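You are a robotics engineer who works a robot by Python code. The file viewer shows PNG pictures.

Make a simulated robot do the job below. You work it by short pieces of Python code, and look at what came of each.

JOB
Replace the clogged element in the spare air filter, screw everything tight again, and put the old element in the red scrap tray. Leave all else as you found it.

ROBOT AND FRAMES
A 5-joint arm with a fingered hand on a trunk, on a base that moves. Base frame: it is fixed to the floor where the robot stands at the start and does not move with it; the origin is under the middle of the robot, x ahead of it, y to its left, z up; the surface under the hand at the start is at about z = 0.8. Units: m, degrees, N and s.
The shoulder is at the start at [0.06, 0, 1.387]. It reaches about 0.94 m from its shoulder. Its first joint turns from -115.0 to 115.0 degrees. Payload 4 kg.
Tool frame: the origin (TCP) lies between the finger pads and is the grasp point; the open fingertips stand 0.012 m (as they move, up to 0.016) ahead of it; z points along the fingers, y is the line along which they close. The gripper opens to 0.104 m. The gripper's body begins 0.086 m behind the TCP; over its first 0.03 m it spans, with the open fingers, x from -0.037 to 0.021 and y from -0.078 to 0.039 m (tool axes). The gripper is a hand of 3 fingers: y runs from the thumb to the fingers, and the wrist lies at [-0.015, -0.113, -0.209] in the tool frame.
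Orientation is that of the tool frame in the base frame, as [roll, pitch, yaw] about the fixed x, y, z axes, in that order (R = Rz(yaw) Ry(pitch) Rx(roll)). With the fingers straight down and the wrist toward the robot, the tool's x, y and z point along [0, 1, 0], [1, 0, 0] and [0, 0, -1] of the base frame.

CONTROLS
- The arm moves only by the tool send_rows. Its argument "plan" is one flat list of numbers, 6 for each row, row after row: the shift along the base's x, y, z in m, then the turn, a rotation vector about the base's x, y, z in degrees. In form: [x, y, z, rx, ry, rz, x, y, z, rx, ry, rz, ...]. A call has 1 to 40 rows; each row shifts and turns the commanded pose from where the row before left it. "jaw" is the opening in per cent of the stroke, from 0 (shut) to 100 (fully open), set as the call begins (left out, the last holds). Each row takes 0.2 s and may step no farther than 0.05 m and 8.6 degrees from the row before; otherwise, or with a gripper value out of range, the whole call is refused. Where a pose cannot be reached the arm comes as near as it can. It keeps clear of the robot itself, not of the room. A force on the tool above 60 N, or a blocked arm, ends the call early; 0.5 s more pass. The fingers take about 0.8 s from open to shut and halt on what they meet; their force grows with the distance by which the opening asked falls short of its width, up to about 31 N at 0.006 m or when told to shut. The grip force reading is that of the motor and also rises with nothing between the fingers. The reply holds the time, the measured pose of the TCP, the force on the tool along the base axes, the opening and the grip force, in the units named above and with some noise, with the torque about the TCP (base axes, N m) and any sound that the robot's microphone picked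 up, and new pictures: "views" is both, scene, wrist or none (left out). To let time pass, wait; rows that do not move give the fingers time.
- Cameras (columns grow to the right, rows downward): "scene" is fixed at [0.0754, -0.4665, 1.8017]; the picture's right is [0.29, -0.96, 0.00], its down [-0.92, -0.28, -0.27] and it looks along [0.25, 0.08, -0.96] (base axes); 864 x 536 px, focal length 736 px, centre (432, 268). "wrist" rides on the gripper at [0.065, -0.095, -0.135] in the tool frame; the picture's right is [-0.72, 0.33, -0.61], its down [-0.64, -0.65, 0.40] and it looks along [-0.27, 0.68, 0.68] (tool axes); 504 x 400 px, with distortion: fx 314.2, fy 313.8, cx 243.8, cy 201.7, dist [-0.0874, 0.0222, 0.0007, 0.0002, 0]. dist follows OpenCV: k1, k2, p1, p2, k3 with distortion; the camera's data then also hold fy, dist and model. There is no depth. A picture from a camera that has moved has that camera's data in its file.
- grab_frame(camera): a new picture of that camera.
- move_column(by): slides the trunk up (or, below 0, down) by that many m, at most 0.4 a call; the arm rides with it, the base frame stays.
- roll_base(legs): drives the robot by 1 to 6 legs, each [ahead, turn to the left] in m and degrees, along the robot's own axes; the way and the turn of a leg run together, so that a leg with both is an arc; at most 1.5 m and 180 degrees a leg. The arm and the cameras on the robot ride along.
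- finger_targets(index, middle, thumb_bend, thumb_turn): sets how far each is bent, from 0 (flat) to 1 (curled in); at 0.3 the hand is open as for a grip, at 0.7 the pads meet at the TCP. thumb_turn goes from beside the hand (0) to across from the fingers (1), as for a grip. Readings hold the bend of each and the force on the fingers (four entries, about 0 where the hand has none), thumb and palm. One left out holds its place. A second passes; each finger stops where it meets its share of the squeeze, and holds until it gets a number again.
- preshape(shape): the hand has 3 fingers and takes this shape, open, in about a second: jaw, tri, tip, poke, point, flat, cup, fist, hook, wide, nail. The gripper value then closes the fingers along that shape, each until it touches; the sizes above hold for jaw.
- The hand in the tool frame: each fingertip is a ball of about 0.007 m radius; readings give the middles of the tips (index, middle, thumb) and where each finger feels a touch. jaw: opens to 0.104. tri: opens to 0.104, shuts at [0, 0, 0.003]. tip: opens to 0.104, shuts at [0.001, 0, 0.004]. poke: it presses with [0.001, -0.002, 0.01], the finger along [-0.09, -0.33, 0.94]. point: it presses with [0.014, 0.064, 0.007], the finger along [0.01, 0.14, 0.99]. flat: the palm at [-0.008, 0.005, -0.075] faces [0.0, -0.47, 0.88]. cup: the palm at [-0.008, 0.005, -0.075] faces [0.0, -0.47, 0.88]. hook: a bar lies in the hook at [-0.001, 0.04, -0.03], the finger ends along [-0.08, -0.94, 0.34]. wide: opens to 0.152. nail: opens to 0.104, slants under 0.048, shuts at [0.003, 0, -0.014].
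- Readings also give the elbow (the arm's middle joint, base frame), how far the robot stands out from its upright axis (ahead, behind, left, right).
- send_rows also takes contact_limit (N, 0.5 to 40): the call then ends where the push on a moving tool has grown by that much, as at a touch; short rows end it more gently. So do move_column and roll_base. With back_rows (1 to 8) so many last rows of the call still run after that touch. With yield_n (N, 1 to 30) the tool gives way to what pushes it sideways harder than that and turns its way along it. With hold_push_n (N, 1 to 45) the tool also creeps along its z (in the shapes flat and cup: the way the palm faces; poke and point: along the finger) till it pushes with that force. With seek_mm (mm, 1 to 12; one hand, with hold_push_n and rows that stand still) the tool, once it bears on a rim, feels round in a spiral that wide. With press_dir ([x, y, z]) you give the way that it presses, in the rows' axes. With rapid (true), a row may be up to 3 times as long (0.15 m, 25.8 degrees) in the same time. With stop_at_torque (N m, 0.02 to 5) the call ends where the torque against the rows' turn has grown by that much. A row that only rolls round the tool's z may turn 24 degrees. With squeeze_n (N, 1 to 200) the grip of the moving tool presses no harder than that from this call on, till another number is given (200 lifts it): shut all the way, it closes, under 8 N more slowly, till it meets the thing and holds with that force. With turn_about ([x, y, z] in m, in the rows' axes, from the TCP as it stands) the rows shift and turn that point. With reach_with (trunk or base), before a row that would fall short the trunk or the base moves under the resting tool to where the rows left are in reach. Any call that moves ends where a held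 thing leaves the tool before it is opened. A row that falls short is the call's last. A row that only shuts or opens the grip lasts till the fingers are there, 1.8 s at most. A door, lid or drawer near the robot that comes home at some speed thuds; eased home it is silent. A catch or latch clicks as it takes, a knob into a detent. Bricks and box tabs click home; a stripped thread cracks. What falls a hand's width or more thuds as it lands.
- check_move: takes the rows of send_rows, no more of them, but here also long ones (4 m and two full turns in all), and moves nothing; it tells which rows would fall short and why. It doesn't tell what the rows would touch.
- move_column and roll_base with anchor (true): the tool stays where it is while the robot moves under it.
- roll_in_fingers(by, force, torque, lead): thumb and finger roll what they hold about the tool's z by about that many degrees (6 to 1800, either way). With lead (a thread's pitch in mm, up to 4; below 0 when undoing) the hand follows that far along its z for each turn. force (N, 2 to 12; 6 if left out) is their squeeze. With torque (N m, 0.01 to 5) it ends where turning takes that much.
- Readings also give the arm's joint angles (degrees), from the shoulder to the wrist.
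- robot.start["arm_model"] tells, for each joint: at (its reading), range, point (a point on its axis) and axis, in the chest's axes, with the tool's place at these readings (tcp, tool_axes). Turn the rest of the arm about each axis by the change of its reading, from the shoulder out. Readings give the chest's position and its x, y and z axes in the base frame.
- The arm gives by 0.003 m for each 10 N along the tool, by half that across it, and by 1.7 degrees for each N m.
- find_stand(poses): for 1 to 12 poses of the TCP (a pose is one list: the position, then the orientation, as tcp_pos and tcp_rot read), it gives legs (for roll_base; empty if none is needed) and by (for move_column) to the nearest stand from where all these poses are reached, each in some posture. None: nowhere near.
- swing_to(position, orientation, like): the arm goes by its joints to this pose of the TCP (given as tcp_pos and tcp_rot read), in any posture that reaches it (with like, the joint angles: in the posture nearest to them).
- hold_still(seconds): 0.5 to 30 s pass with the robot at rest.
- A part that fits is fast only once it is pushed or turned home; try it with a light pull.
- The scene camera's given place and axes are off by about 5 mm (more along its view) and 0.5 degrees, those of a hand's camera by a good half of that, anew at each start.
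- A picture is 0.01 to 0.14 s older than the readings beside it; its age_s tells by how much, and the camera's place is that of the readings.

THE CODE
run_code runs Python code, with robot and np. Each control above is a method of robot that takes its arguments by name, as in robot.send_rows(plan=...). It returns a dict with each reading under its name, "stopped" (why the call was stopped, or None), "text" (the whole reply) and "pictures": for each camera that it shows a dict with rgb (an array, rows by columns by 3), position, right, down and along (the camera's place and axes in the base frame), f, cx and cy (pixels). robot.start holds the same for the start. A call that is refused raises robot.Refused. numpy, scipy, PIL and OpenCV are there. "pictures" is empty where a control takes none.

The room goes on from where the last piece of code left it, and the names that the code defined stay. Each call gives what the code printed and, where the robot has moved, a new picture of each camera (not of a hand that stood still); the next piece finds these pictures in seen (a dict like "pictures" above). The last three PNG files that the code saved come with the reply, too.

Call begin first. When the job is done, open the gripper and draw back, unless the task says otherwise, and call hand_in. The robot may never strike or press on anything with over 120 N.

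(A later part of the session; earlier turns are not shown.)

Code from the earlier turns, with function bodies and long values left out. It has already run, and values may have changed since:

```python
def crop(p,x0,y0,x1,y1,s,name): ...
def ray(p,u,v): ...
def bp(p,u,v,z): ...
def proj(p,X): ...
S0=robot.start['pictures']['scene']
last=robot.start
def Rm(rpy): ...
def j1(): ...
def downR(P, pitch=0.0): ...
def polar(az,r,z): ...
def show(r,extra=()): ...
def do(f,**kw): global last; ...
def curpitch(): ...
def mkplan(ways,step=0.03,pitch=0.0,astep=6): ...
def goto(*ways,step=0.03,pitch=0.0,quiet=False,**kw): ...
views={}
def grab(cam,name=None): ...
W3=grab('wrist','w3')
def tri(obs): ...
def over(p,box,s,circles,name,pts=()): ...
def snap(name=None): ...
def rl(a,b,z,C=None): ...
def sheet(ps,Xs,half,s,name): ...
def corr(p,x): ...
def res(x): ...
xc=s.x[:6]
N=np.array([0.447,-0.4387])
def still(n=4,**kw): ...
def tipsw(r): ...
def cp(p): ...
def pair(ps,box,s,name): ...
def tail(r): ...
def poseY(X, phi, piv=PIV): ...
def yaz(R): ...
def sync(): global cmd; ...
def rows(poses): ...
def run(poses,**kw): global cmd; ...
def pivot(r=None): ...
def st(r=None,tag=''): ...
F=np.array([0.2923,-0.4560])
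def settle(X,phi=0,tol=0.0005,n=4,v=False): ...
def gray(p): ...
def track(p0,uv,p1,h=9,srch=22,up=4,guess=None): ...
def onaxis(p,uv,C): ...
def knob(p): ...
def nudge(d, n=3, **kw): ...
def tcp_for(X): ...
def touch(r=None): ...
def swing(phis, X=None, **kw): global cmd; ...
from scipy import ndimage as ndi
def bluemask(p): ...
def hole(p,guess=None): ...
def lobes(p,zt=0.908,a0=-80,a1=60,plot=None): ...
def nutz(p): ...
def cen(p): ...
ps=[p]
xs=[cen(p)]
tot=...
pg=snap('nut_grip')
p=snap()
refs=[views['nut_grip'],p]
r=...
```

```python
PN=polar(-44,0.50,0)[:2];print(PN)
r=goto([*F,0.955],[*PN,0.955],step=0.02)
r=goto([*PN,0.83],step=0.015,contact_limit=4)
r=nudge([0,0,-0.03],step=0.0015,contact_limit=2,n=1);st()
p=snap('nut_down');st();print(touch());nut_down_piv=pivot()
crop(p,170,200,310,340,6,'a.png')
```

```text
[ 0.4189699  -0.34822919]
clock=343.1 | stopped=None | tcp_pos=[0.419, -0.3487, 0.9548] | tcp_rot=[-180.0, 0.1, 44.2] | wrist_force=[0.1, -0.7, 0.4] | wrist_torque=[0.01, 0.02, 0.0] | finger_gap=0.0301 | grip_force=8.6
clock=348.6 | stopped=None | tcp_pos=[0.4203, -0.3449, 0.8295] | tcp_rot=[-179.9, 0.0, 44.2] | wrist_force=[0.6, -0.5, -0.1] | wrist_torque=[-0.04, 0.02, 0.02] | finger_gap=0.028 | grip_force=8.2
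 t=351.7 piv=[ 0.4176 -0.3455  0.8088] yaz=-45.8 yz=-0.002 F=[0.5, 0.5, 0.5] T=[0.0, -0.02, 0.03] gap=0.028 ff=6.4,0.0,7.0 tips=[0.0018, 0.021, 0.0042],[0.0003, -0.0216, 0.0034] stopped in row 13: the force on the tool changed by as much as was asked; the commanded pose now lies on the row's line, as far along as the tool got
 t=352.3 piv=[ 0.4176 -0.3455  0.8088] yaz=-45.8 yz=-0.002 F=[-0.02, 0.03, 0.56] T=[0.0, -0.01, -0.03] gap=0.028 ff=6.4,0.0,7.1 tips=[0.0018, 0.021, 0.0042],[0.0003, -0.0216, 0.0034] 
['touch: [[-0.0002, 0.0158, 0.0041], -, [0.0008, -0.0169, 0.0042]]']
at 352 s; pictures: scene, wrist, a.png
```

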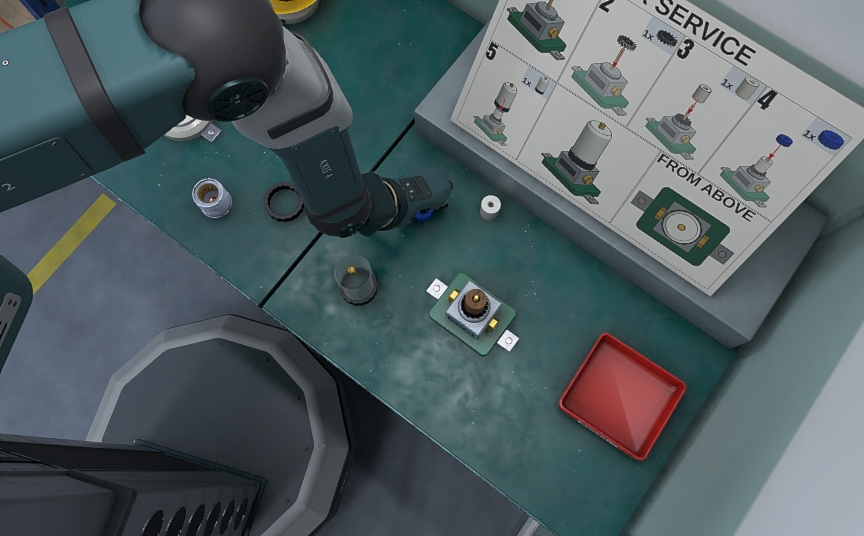

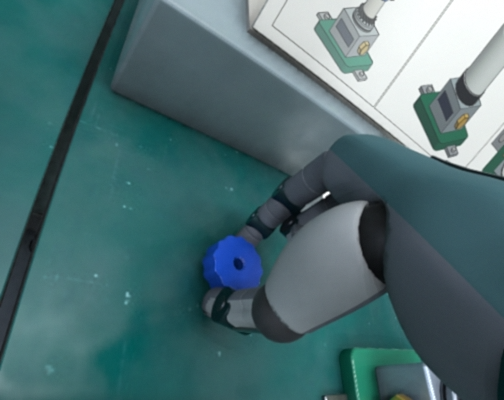

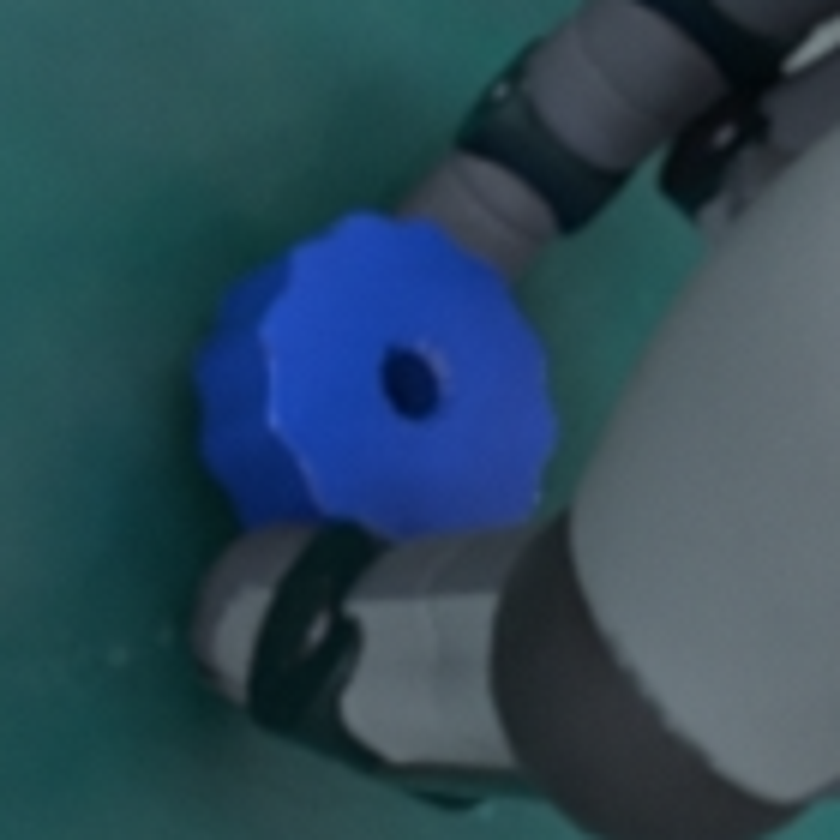

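```python
r=still(4,jaw=48);st()
r=nudge([0,0,0.03],step=0.008,n=1);views['nut_left']=snap()
P=last['tcp_pos']
r=goto([P[0],P[1],0.945],tcp_for([*F,0.94]),step=0.025)
r=goto(tcp_for([*F,0.886]),step=0.006,contact_limit=3);st()
p0=snap('old_pre')
r=still(6,jaw=0,squeeze_n=6);st();print(touch())
p=snap('old_grip');old_grip_piv=pivot()
pair([p0,p],(150,200,300,340),5,'a.png')
```

```text
t=354.8 piv=[ 0.4188 -0.3455  0.8091] yaz=-45.8 yz=-0.002 F=[0.03, 0.02, 0.21] T=[-0.05, 0.0, -0.01] gap=0.0507 ff=0.5,0.0,0.1 tips=[-0.0002, 0.032, 0.0045],[0.0001, -0.0331, 0.0029] 
clock=359.9 | stopped=None | tcp_pos=[0.2907, -0.4581, 0.9457] | tcp_rot=[180.0, 0.1, 25.2] | wrist_force=[0.4, 1.3, 0.5] | wrist_torque=[-0.03, 0.01, -0.02] | finger_gap=0.0507 | grip_force=0.0
clock=362.5 | stopped=None | tcp_pos=[0.2942, -0.456, 0.8865] | tcp_rot=[-179.9, -0.1, 25.4] | wrist_force=[-0.6, 0.5, -0.2] | wrist_torque=[-0.03, -0.01, -0.03] | finger_gap=0.0507 | grip_force=0.1
 t=362.5 piv=[ 0.294  -0.4555  0.8828] yaz=-64.6 yz=-0.002 F=[-0.6, 0.5, -0.2] T=[-0.03, -0.01, -0.03] gap=0.0507 ff=0.0,0.0,0.1 tips=[-0.0002, 0.032, 0.0045],[0.0001, -0.0331, 0.0029] 
 t=365.8 piv=[ 0.294  -0.4557  0.8833] yaz=-64.6 yz=-0.000 F=[0.0, -0.17, 0.05] T=[0.0, 0.02, -0.02] gap=0.0194 ff=6.0,0.1,6.0 tips=[0.0006, 0.0173, 0.0041],[0.0004, -0.0191, 0.0029] 
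['touch: [[0.0007, 0.0128, 0.0039], -, [-0.0001, -0.0131, 0.0035]]']
at 366 s; pictures: scene, wrist, a.png
```

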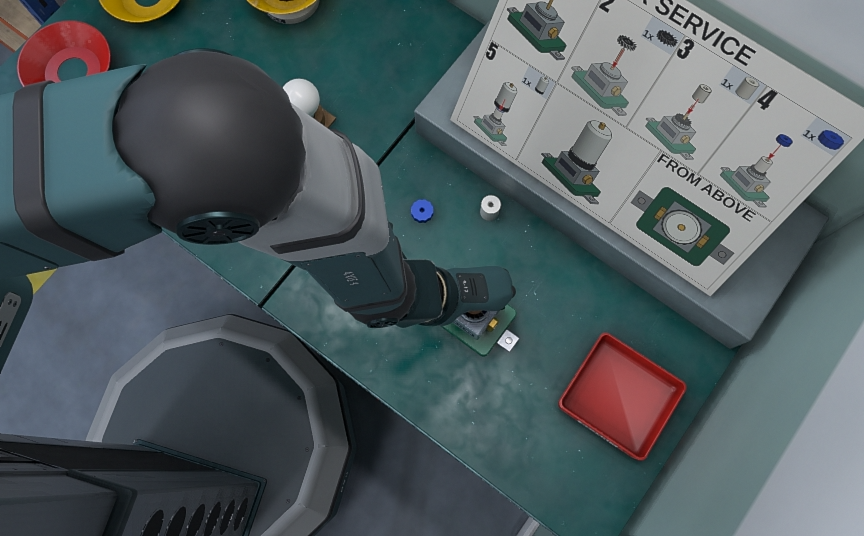

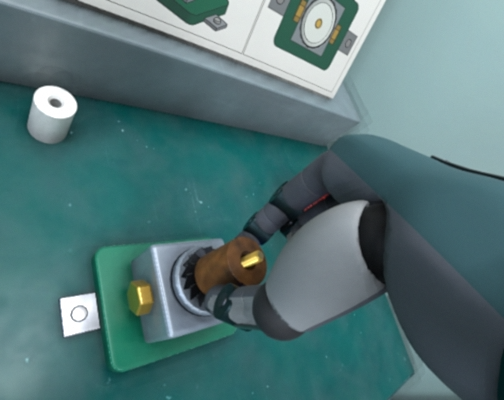

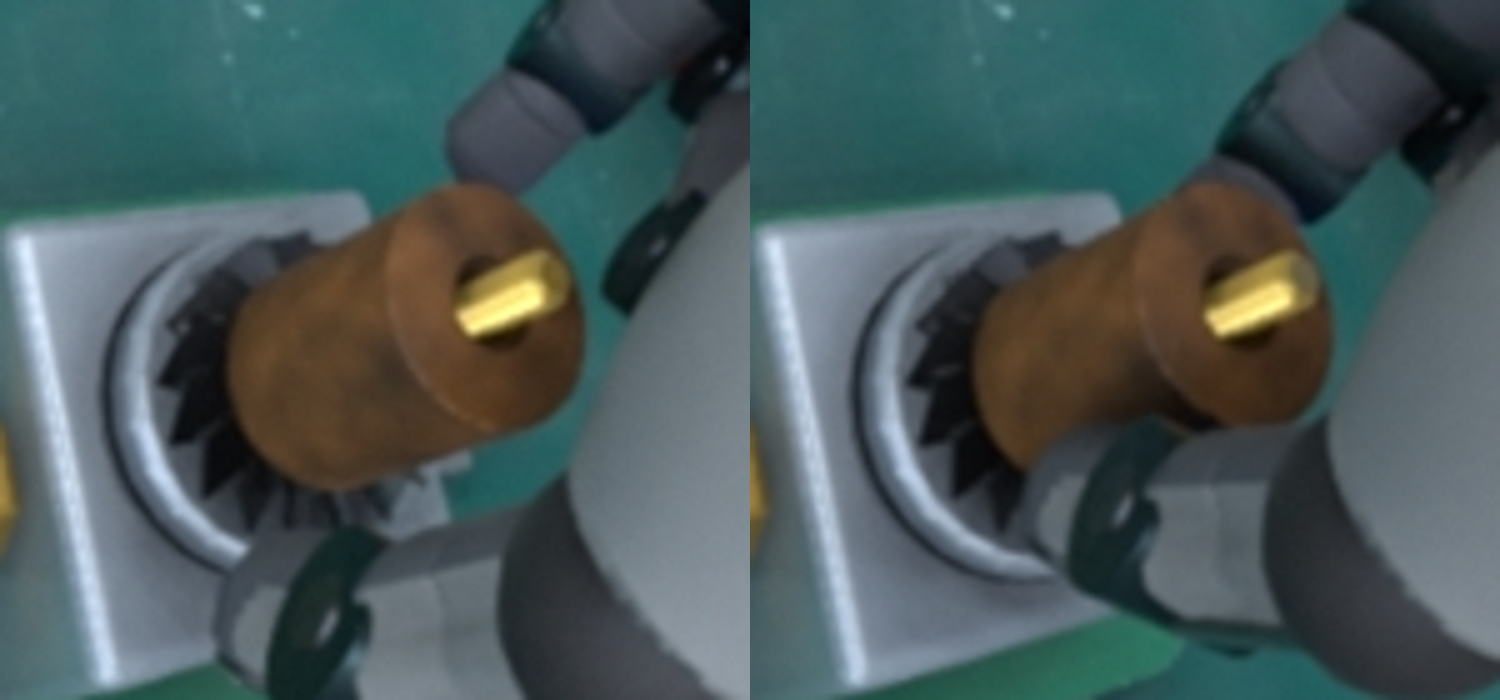

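```python
refs=[views['old_grip']]
for dz in (0.02,0.018,0.008,0.008,0.012):
    r=nudge([0,0,dz],step=0.002,contact_limit=3);q=snap();st();refs.append(q)
    if r['stopped']: break
elrefs=refs
pair(refs[2:],(140,220,280,340),2.8,'a.png')
crop(refs[-1],130,220,280,340,7,'b.png')
```

```text
t=370.0 piv=[ 0.2936 -0.4565  0.9029] yaz=-64.6 yz=-0.002 F=[-0.87, -0.43, 0.06] T=[0.0, -0.01, 0.01] gap=0.021 ff=6.4,0.0,6.4 tips=[0.0003, 0.0168, 0.004],[0.0006, -0.0202, 0.0031] 
 t=373.0 piv=[ 0.2941 -0.4557  0.9212] yaz=-64.6 yz=-0.000 F=[0.05, -0.24, -0.04] T=[-0.01, 0.0, 0.02] gap=0.0215 ff=6.2,0.0,6.0 tips=[0.0003, 0.0168, 0.004],[0.0006, -0.0202, 0.0031] 
 t=375.0 piv=[ 0.293  -0.4571  0.9306] yaz=-64.6 yz=-0.000 F=[-0.09, 0.28, -0.35] T=[0.0, 0.01, 0.01] gap=0.0215 ff=6.1,0.0,6.1 tips=[0.0003, 0.0168, 0.004],[0.0006, -0.0202, 0.0031] 
 t=377.0 piv=[ 0.2936 -0.4555  0.9375] yaz=-64.6 yz=-0.000 F=[-0.15, -0.01, -0.54] T=[-0.01, 0.02, -0.01] gap=0.0215 ff=6.2,0.0,6.1 tips=[0.0003, 0.0168, 0.004],[0.0006, -0.0202, 0.0031] 
 t=379.4 piv=[ 0.2936 -0.4559  0.9496] yaz=-64.6 yz=-0.002 F=[0.12, 0.27, -0.03] T=[-0.01, 0.01, -0.01] gap=0.0215 ff=6.1,0.0,6.1 tips=[0.0003, 0.0168, 0.004],[0.0006, -0.0202, 0.0031]
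at 379 s; pictures: scene, wrist, a.png, b.png
```

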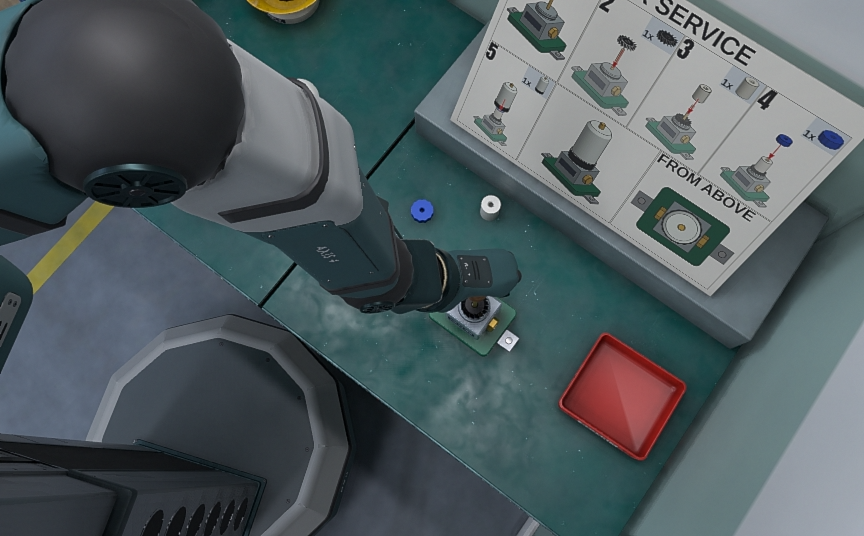

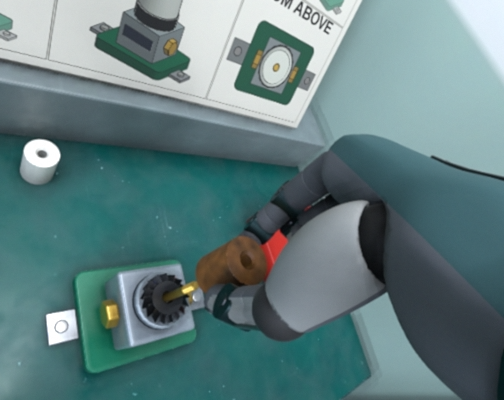

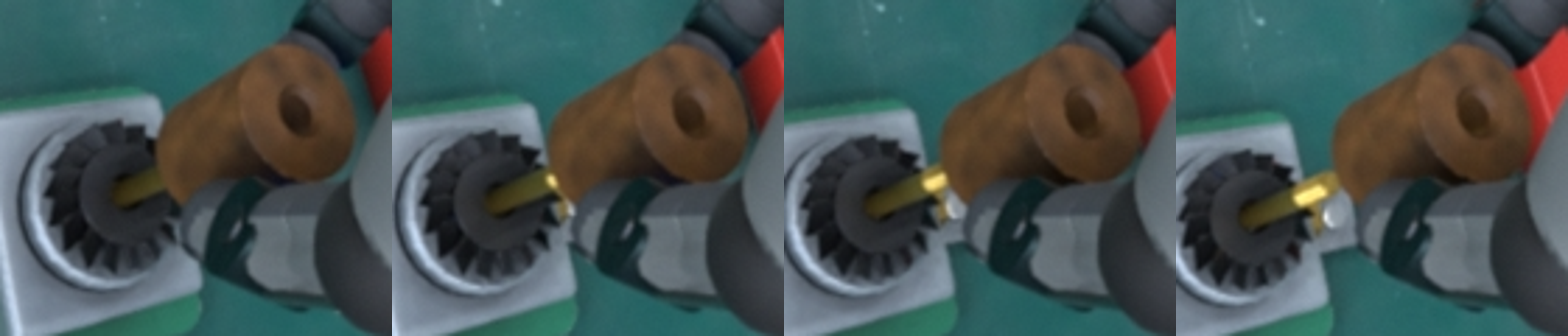

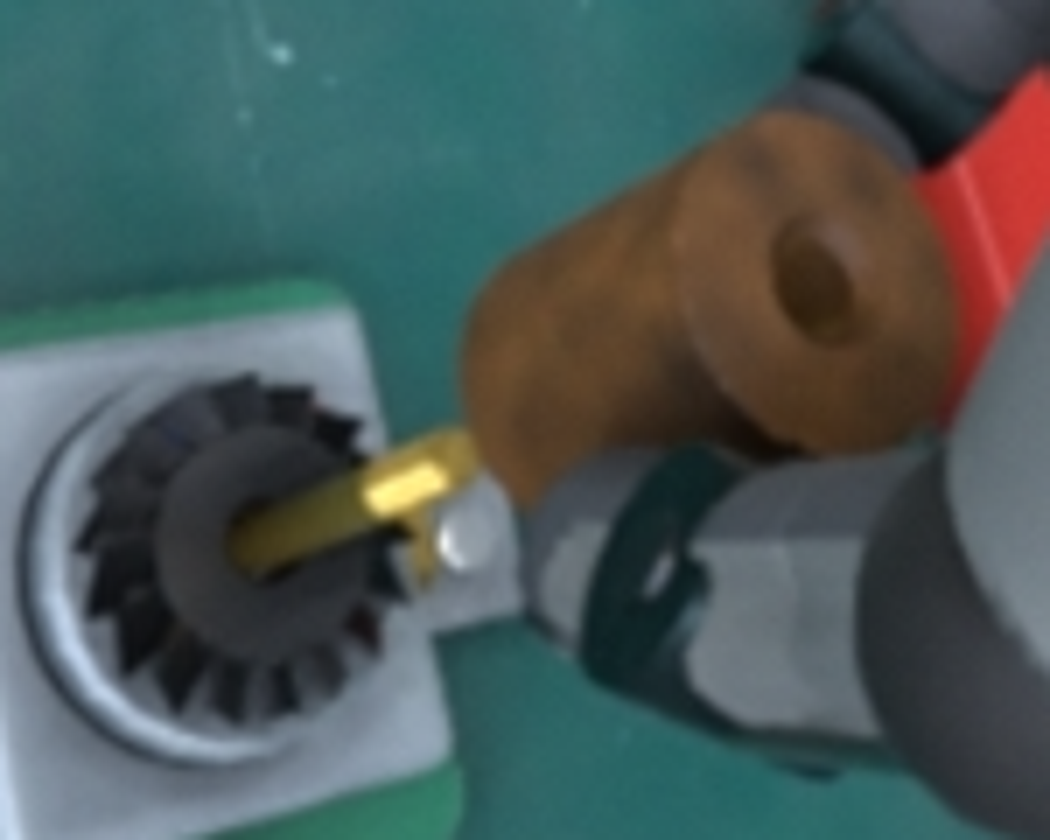

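```python
for u,v in ((605,333),(687,385),(643,461),(558,405)): print(bp(S0,u,v,0.825).round(3))
PT=np.array([0.236,-0.668])
print(robot.check_move(plan=mkplan([[*F,0.965],[*PT,0.965],[*PT,0.82]]))['text'])
r=goto([*F,0.965],[*PT,0.965],step=0.02)
r=goto([*PT,0.88],step=0.015,contact_limit=4);print(last['joint angles'])
```

```text
[ 0.313 -0.638  0.825]
[ 0.277 -0.757  0.825]
[ 0.165 -0.722  0.825]
[ 0.203 -0.601  0.825]
every row is in reach
fingertips at the last pose, as now bent (base frame): [[0.241, -0.684, 0.816], [0.228, -0.667, 0.879], [0.232, -0.648, 0.817]]
clock=382.3 | stopped=None | tcp_pos=[0.2362, -0.6687, 0.9641] | tcp_rot=[179.8, 0.2, 13.8] | wrist_force=[0.0, -0.3, -0.4] | wrist_torque=[0.01, 0.03, 0.0] | finger_gap=0.0215 | grip_force=5.7
clock=386.4 | stopped=None | tcp_pos=[0.2381, -0.6667, 0.8801] | tcp_rot=[-179.7, 0.0, 13.5] | wrist_force=[0.1, -0.3, -0.5] | wrist_torque=[-0.03, 0.0, 0.04] | finger_gap=0.0199 | grip_force=6.2
[76.3, 88.7, 0.0, 55.7, 0.0, -1.2, 0.2]
at 386 s; pictures: scene, wrist
```

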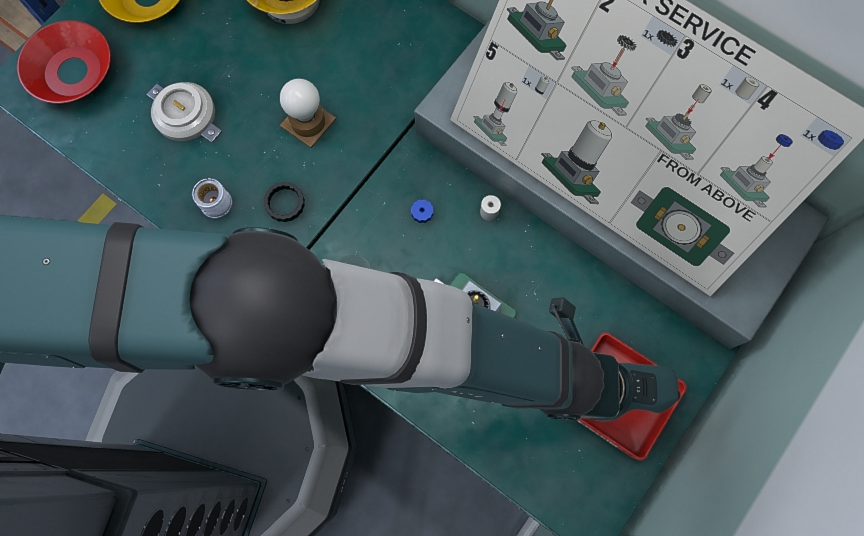

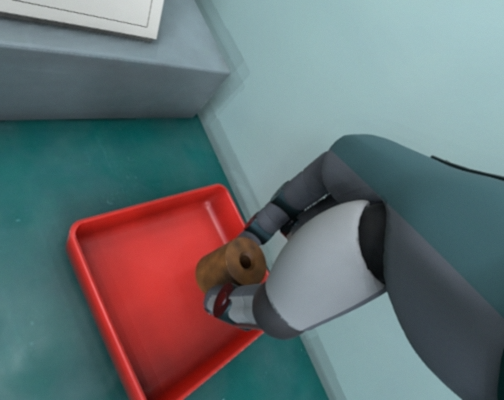

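```python
r=goto([0.237,-0.672,0.838],step=0.008,contact_limit=3)
if not r['stopped']:
    r=nudge([0,0,-0.025],step=0.0015,contact_limit=2,n=1);st()
p=snap();st();old_down_piv=pivot()
if r['stopped']:
    r=still(4,jaw=42);st()
    r=nudge([0,0,0.05],step=0.008,n=1);P=last['tcp_pos'];r=goto([P[0],P[1],0.96],step=0.025)
```

```text
clock=388.6 | stopped=None | tcp_pos=[0.2344, -0.6734, 0.838] | tcp_rot=[179.8, 0.0, 13.4] | wrist_force=[0.6, 0.1, 0.4] | wrist_torque=[0.02, 0.01, 0.02] | finger_gap=0.022 | grip_force=5.8
 t=391.7 piv=[ 0.2352 -0.6714  0.8186] yaz=-76.6 yz=0.005 F=[0.2, -0.7, 1.6] T=[-0.02, 0.02, 0.02] gap=0.0204 ff=6.1,0.0,6.0 tips=[0.0012, 0.0163, 0.0046],[0.0001, -0.02, 0.0027] stopped in row 13: the force on the tool changed by as much as was asked; the commanded pose now lies on the row's line, as far along as the tool got
 t=392.3 piv=[ 0.2352 -0.6714  0.8185] yaz=-76.6 yz=0.005 F=[-0.05, -0.57, 1.88] T=[0.01, -0.03, -0.01] gap=0.0203 ff=6.2,0.1,6.0 tips=[0.0012, 0.0163, 0.0046],[0.0001, -0.02, 0.0027] 
 t=394.1 piv=[ 0.2356 -0.6723  0.8179] yaz=-76.6 yz=0.003 F=[0.06, 0.09, 0.44] T=[0.01, -0.01, 0.0] gap=0.0422 ff=0.0,0.0,0.0 tips=[0.0011, 0.0287, 0.0039],[0.0005, -0.0305, 0.0038] 
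clock=397.2 | stopped=None | tcp_pos=[0.2358, -0.6711, 0.9612] | tcp_rot=[180.0, 0.0, 13.4] | wrist_force=[-1.0, -0.1, -1.0] | wrist_torque=[-0.03, 0.0, -0.03] | finger_gap=0.0422 | grip_force=0.1
at 397 s; pictures: scene, wrist
```

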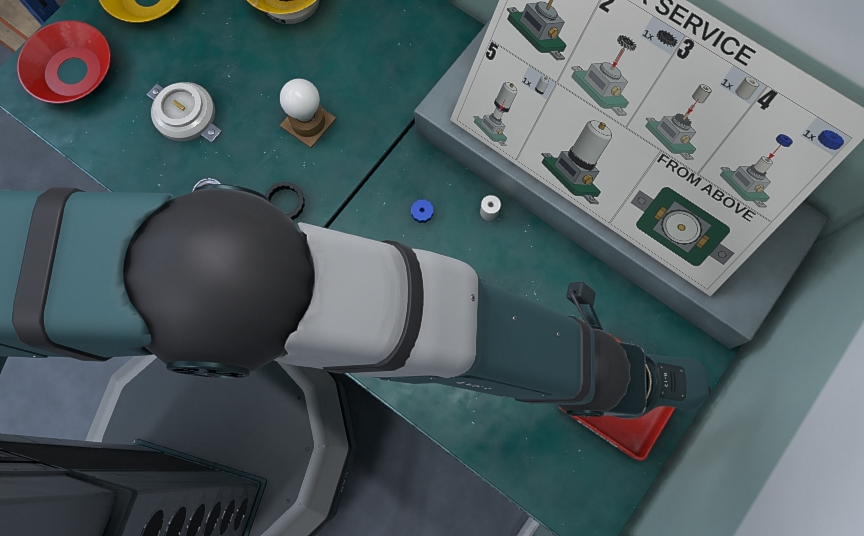

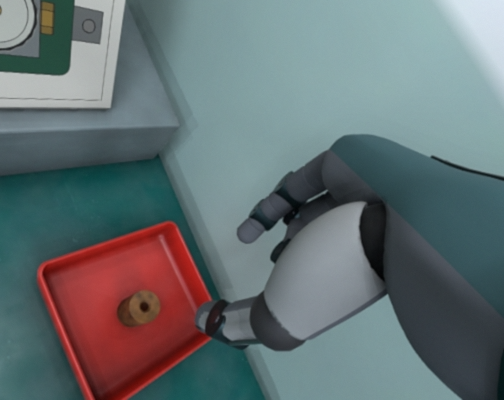

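```python
r=goto(rl(0.03,0,0.97),[0.40,-0.41,0.96],step=0.025)
p=snap('n0');q=cp(p)
crop(p,60,60,330,330,4,'a.png')
for pp,pts in ((cp(W3),[(0/4,100/4),(400/4,180/4),(1040/4,325/4)]),(cp(views['nut_down']),[(112,91),(290,175)])):
    for u,v in pts:
        X=bp(pp,u,v,0.801);print(X.round(4),round((X[:2]-N)@np.array([0.94,-0.34]),4))
```

```text
clock=400.5 | stopped=None | tcp_pos=[0.3988, -0.4109, 0.9632] | tcp_rot=[180.0, 0.1, 38.2] | wrist_force=[0.1, -0.2, -0.2] | wrist_torque=[-0.02, -0.01, 0.02] | finger_gap=0.0419 | grip_force=0.0
[ 0.4865 -0.4225  0.801 ] 0.0316
[ 0.4542 -0.5133  0.801 ] 0.0321
[ 0.3578 -0.7754  0.801 ] 0.0306
[ 0.5345 -0.3003  0.801 ] 0.0352
[ 0.4838 -0.4382  0.801 ] 0.0344
at 401 s; pictures: scene, wrist, a.png
```

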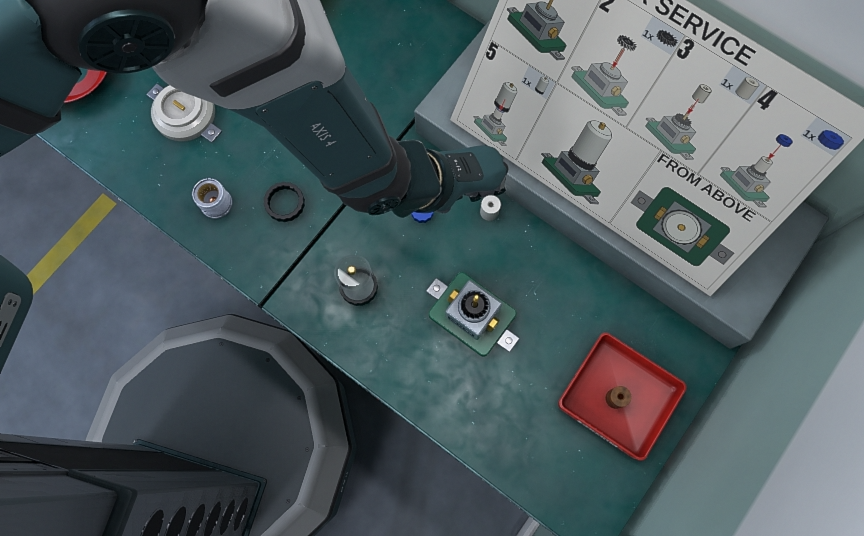

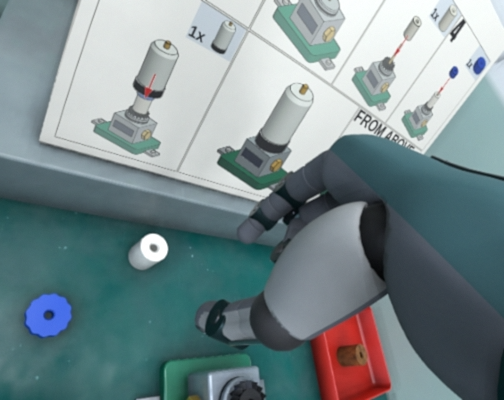

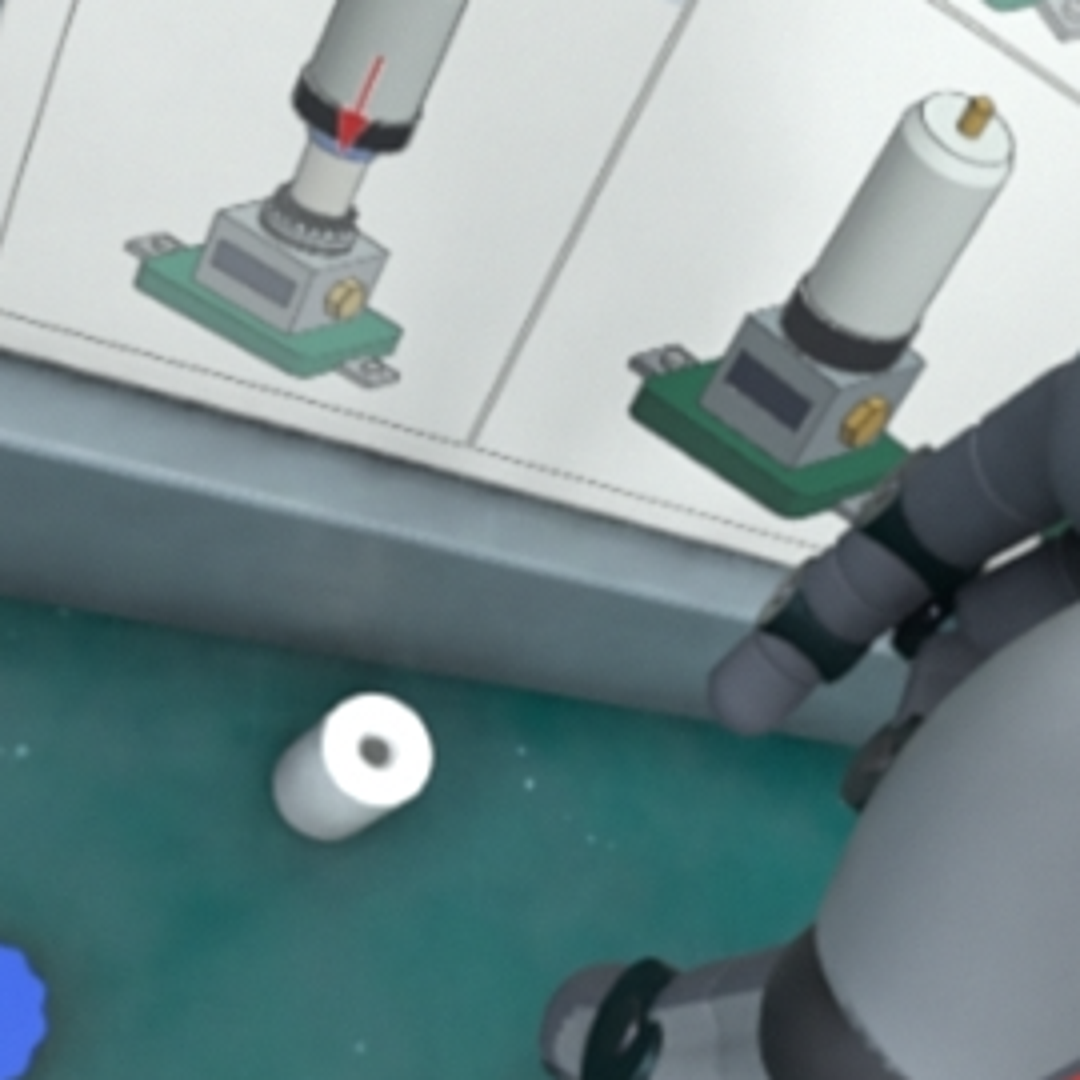

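```python
al=np.array([-0.2687,0.6844,0.6778]);rt=np.array([-0.7191,0.3259,-0.6138]);al/=np.linalg.norm(al);rt-=al*(al@rt);rt/=np.linalg.norm(rt)
TC0={k:p[k] for k in('f','fy','cx','cy','dist')};TC0.update(position=np.array([0.065,-0.095,-0.1345]),along=al,right=rt,down=np.cross(al,rt))
TC=corr(TC0,xc)
print('nut',bp(TC,237.9,264.7,-0.0013).round(4),'el',bp(TC,246.4,261,-0.009).round(4),'knob',bp(TC,262.5,253.3,-0.022).round(4))
def onx(u,v,x):
    o,d=ray(TC,u,v);return (o+d*(x-o[0])/d[0]).round(4)
for nm,(u,v) in dict(tip=(755,690),dip=(810,625),pip=(905,520),mcp=(1060,420)).items(): print(nm,onx(60+u/4,60+v/4,0.002))
nl=np.array([0.94,-0.34,0])
for u,v in ((0,440),(700,610)):
    o,d=ray(q,60+u/4,60+v/4);t=(np.r_[N,0]@nl+0.033-o@nl)/(d@nl);print('ledge top',(o+t*d).round(3))
print('element',bp(q,60+377/4,60+749/4,0.830).round(4),'nut',bp(q,48,315,0.813).round(4))
def ypath(X0,ph0,X1,ph1,step=0.015):
    X0=np.array(X0,float);X1=np.array(X1,float)
    n=max(1,int(np.ceil(np.linalg.norm(X1-X0)/step)),int(np.ceil(abs(ph1-ph0)/3.5)))
    return [poseY(X0+(X1-X0)*i/n,ph0+(ph1-ph0)*i/n) for i in range(1,n+1)]
PH=-28;N=np.array([0.4465,-0.4385])
X0=pivot();sync()
path=ypath(X0,0,[0.42,-0.43,0.93],PH)+ypath([0.42,-0.43,0.93],PH,[*N,0.875],PH)
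print(robot.check_move(plan=rows(path))['text'])
r=run(path,contact_limit=4,jaw=44);st()
p=snap('n1');q=cp(p)
over(q,(130,180,310,360),5,[(*N,0.830,0.013,'red'),(*N,0.80,0.013,'red')],'a.png',pts=tipsw(last))
```

```text
nut [ 0.001   0.0009 -0.0013] el [ 0.0011  0.0008 -0.009 ] knob [ 0.0012  0.0011 -0.022 ]
tip [0.002  0.0255 0.0004]
dip [ 0.002   0.0352 -0.008 ]
pip [ 0.002   0.0501 -0.0235]
mcp [ 0.002   0.0518 -0.0532]
ledge top [ 0.51  -0.362  0.875]
ledge top [ 0.455 -0.514  0.871]
element [ 0.4477 -0.4389  0.83  ] nut [ 0.4188 -0.3445  0.813 ]
every row is in reach
fingertips at the last pose, as now bent (base frame): [[0.453, -0.468, 0.872], [0.418, -0.441, 0.914], [0.441, -0.41, 0.872]]
 t=405.9 piv=[ 0.4442 -0.4399  0.8704] yaz=-80.3 yz=-0.000 F=[-0.6, -0.4, -0.3] T=[0.01, -0.01, 0.02] gap=0.0432 ff=0.1,0.0,0.0 tips=[0.0009, 0.0304, 0.0038],[0.0, -0.0305, 0.0036]
at 407 s; pictures: scene, wrist, a.png
```

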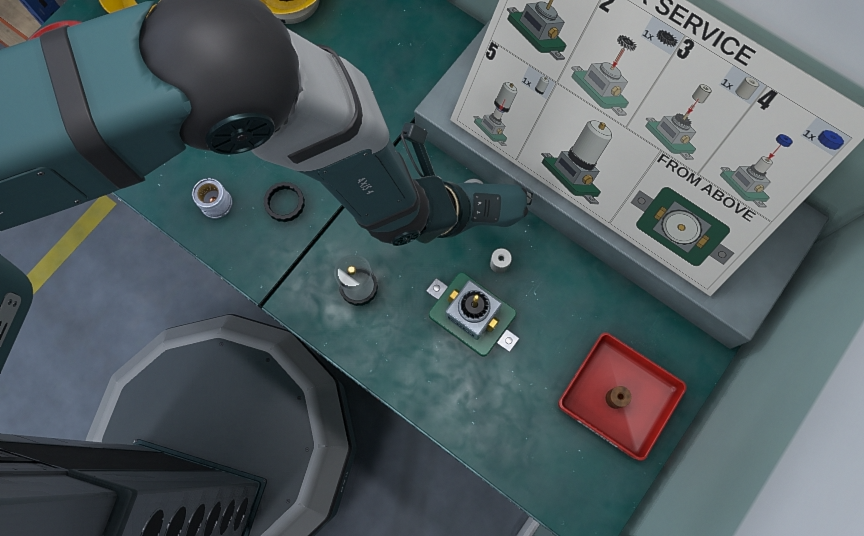

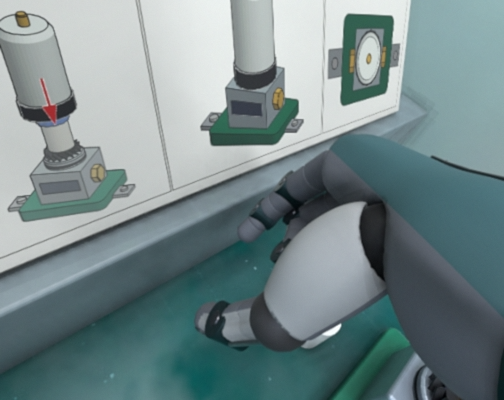

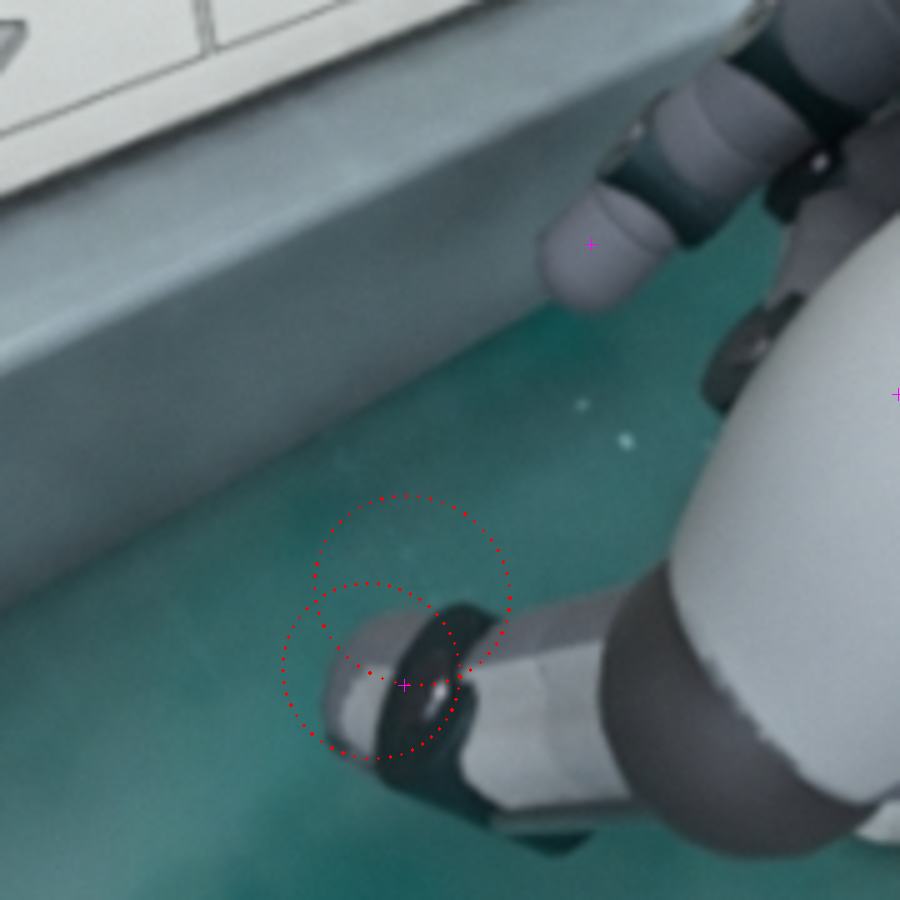

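```python
X0=pivot();sync()
path=ypath(X0,PH,[0.425,-0.43,0.94],PH)+ypath([0.425,-0.43,0.94],PH,[0.33,-0.42,0.96],0)
r=run(path,contact_limit=4);st()
p=snap('n2');q=cp(p)
S=grab('scene','s_n2')
crop(S,400,180,560,370,6,'a.png');crop(p,0,100,300,400,3.5,'b.png')
```

```text
t=413.8 piv=[ 0.3333 -0.4183  0.9623] yaz=-58.3 yz=-0.005 F=[0.5, 0.3, -0.6] T=[0.05, -0.01, -0.03] gap=0.0432 ff=0.0,0.1,0.1 tips=[0.0009, 0.0304, 0.0038],[0.0, -0.0305, 0.0036]
at 414 s; pictures: scene, wrist, a.png, b.png
```

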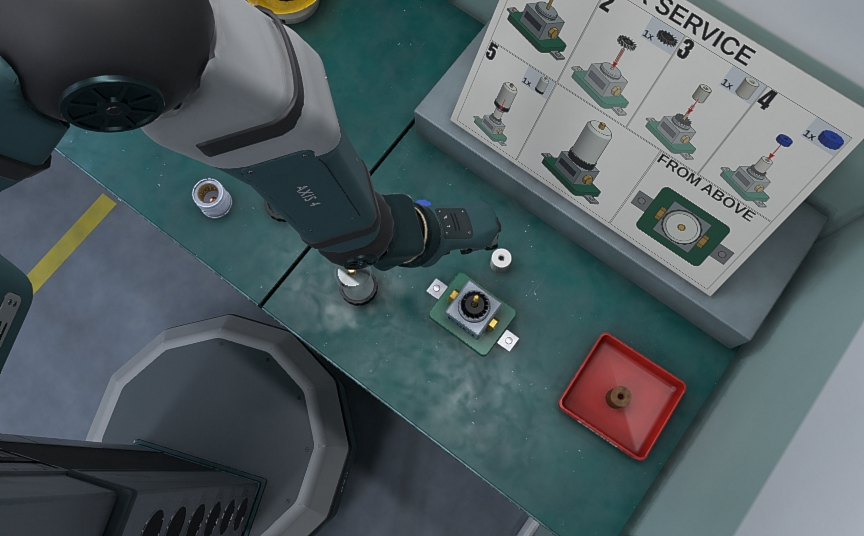

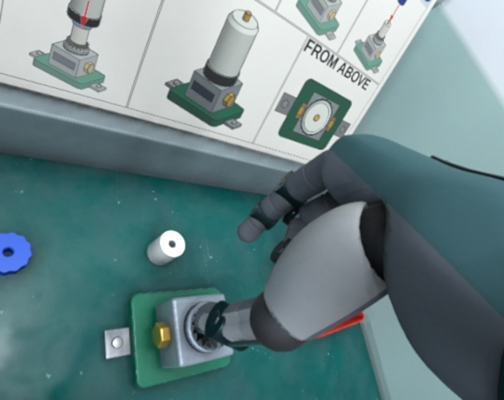

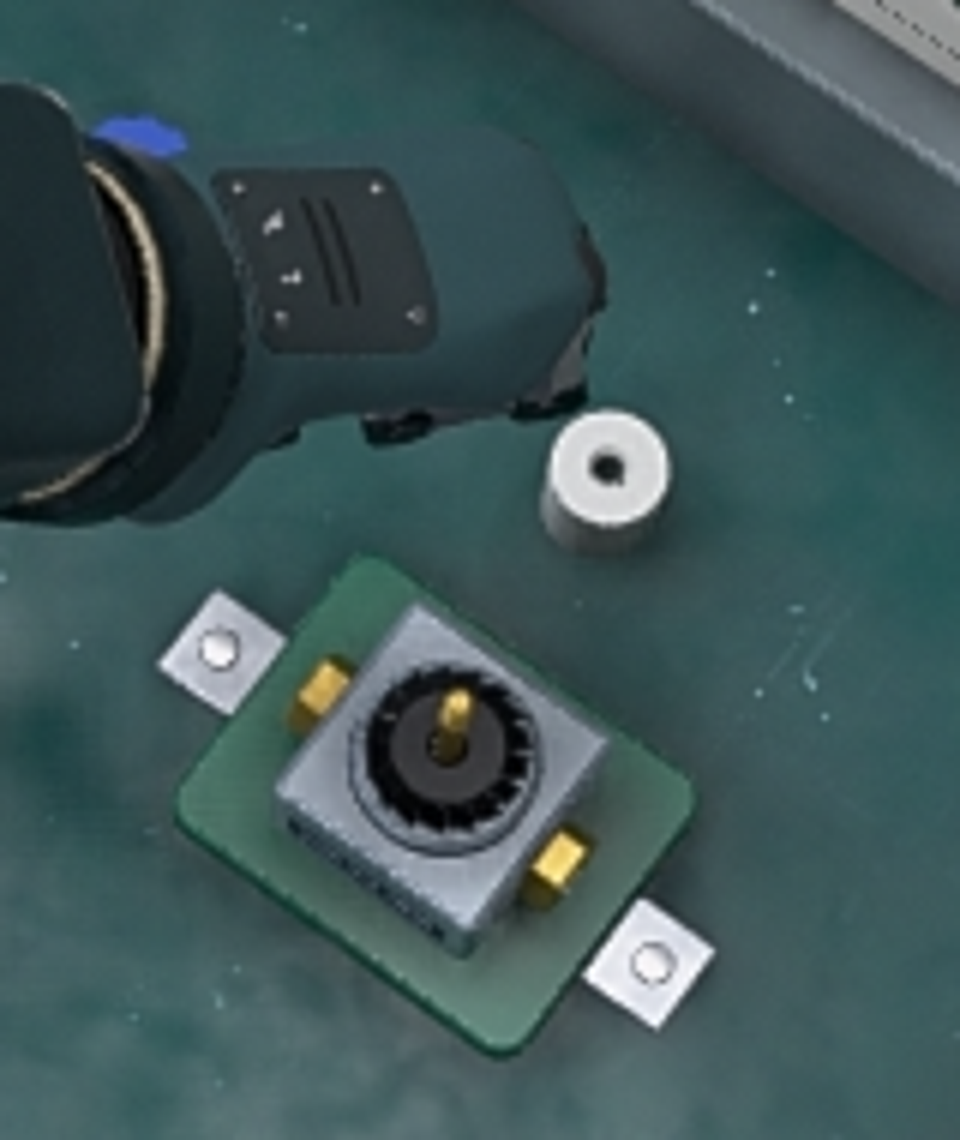

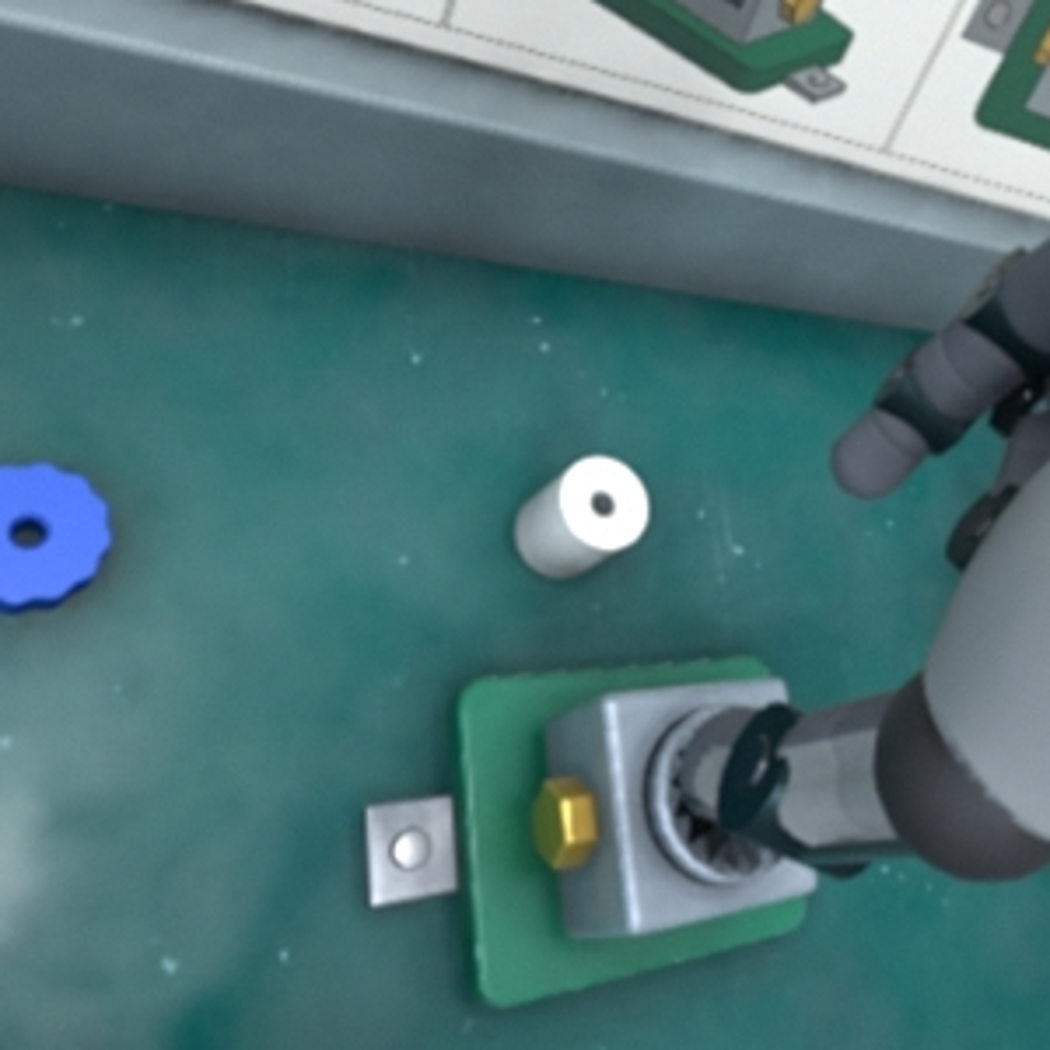

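```python
def whitetop(p,near,thr=None):
    a=np.asarray(p['rgb']).astype(np.float32);g=a.min(2)
    u,v=int(near[0]),int(near[1]);sub=g[max(0,v-30):v+30,max(0,u-30):u+30];thr=thr or np.percentile(sub,97)*0.93
    lab,n=ndi.label(g>thr);best=None
    for k in np.unique(lab[max(0,v-25):v+25,max(0,u-25):u+25]):
        if k==0: continue
        m=ndi.binary_fill_holes(lab==k)
        if best is None or m.sum()>best.sum(): best=m
    yy,xx=np.nonzero(best);return np.array([xx.mean()+.5,yy.mean()+.5]),len(xx)
print(bp(q,604/3.5,100+502/3.5,0.830).round(4),bp(S,400+608/6,180+468/6,0.826).round(4))
N=bp(q,604/3.5,100+502/3.5,0.830)[:2]
r=goto(tcp_for([*N,0.93]),step=0.02,jaw=40)
r=goto(tcp_for([*N,0.865]),step=0.008,contact_limit=3);st()
p=snap('n3');q=cp(p)
over(q,(130,180,310,360),5,[(*N,0.830,0.013,'red'),(*N,0.80,0.013,'red')],'a.png',pts=tipsw(last))
```

```text
[ 0.3762 -0.4738  0.83  ] [ 0.3743 -0.4769  0.826 ]
clock=415.7 | stopped=None | tcp_pos=[0.3756, -0.4747, 0.9316] | tcp_rot=[-179.9, 0.2, 32.3] | wrist_force=[0.7, -0.9, 0.5] | wrist_torque=[0.0, 0.05, -0.03] | finger_gap=0.0405 | grip_force=0.1
clock=418.7 | stopped=None | tcp_pos=[0.3771, -0.472, 0.8682] | tcp_rot=[-179.9, 0.1, 32.3] | wrist_force=[-0.2, 0.7, 0.0] | wrist_torque=[0.01, -0.03, -0.02] | finger_gap=0.0405 | grip_force=0.0
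 t=418.7 piv=[ 0.3768 -0.4716  0.8645] yaz=-57.7 yz=-0.002 F=[-0.2, 0.7, 0.0] T=[0.01, -0.03, -0.02] gap=0.0405 ff=0.0,0.0,0.0 tips=[0.0011, 0.0285, 0.0041],[-0.0001, -0.0295, 0.0032]
at 419 s; pictures: scene, wrist, a.png
```

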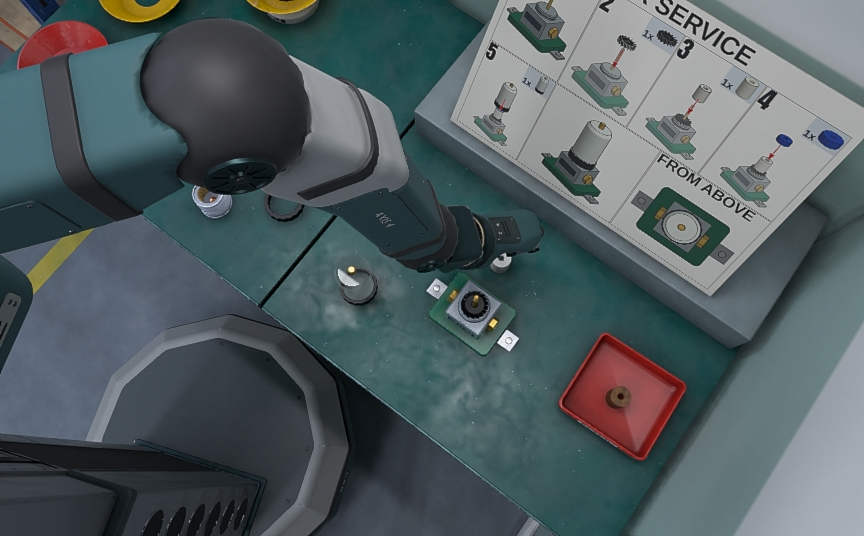

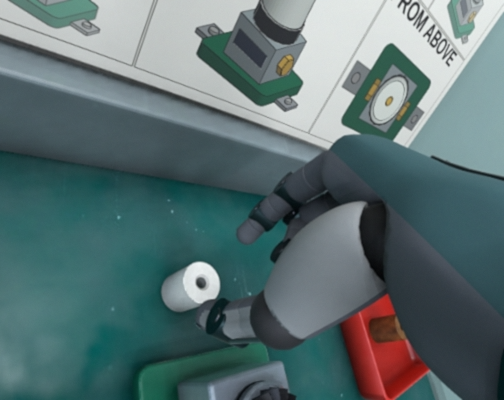

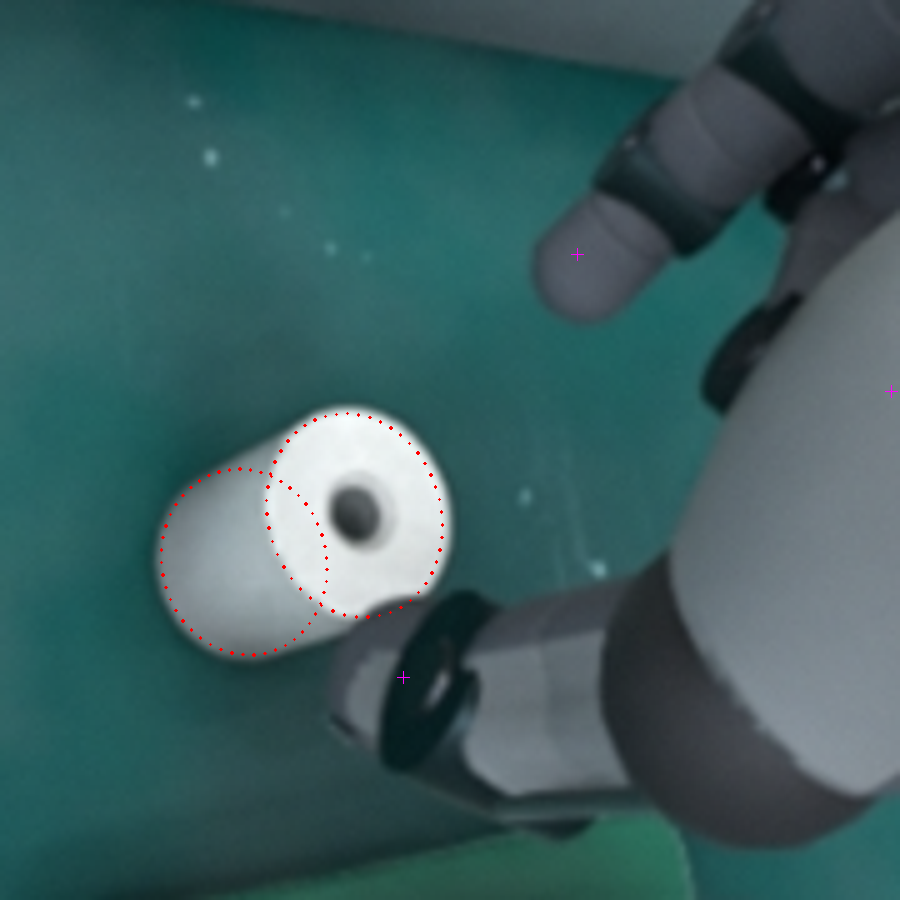

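```python
TC['position']=TC['position']-np.array([0.0011,0.0009,0])
r=goto(tcp_for([0.3755,-0.4743,0.8195]),step=0.004,contact_limit=2.5);st()
p=snap('n4')
c,a=whitetop(p,(243,262));print(c,a)
for zt in (-0.006,-0.008,-0.010): print(bp(TC,*c,zt).round(4))
print('pivot z',pivot()[2])
pair([views['old_pre'],p],(170,200,310,340),5,'a.png')
```

```text
clock=422.1 | stopped=None | tcp_pos=[0.375, -0.4773, 0.8228] | tcp_rot=[180.0, -0.1, 31.8] | wrist_force=[0.8, 0.0, -0.2] | wrist_torque=[0.02, 0.01, -0.06] | finger_gap=0.0405 | grip_force=0.0
 t=422.1 piv=[ 0.3747 -0.4769  0.8191] yaz=-58.2 yz=0.000 F=[0.8, 0.0, -0.2] T=[0.02, 0.01, -0.06] gap=0.0405 ff=0.0,0.1,0.0 tips=[0.0011, 0.0285, 0.0041],[-0.0001, -0.0295, 0.0032] 
[231.79084381 254.08886894] 557
[ 0.0081 -0.0004 -0.006 ]
[ 0.009  -0.0019 -0.008 ]
[ 0.0099 -0.0034 -0.01  ]
pivot z 0.8191000056354208
at 423 s; pictures: scene, wrist, a.png
```

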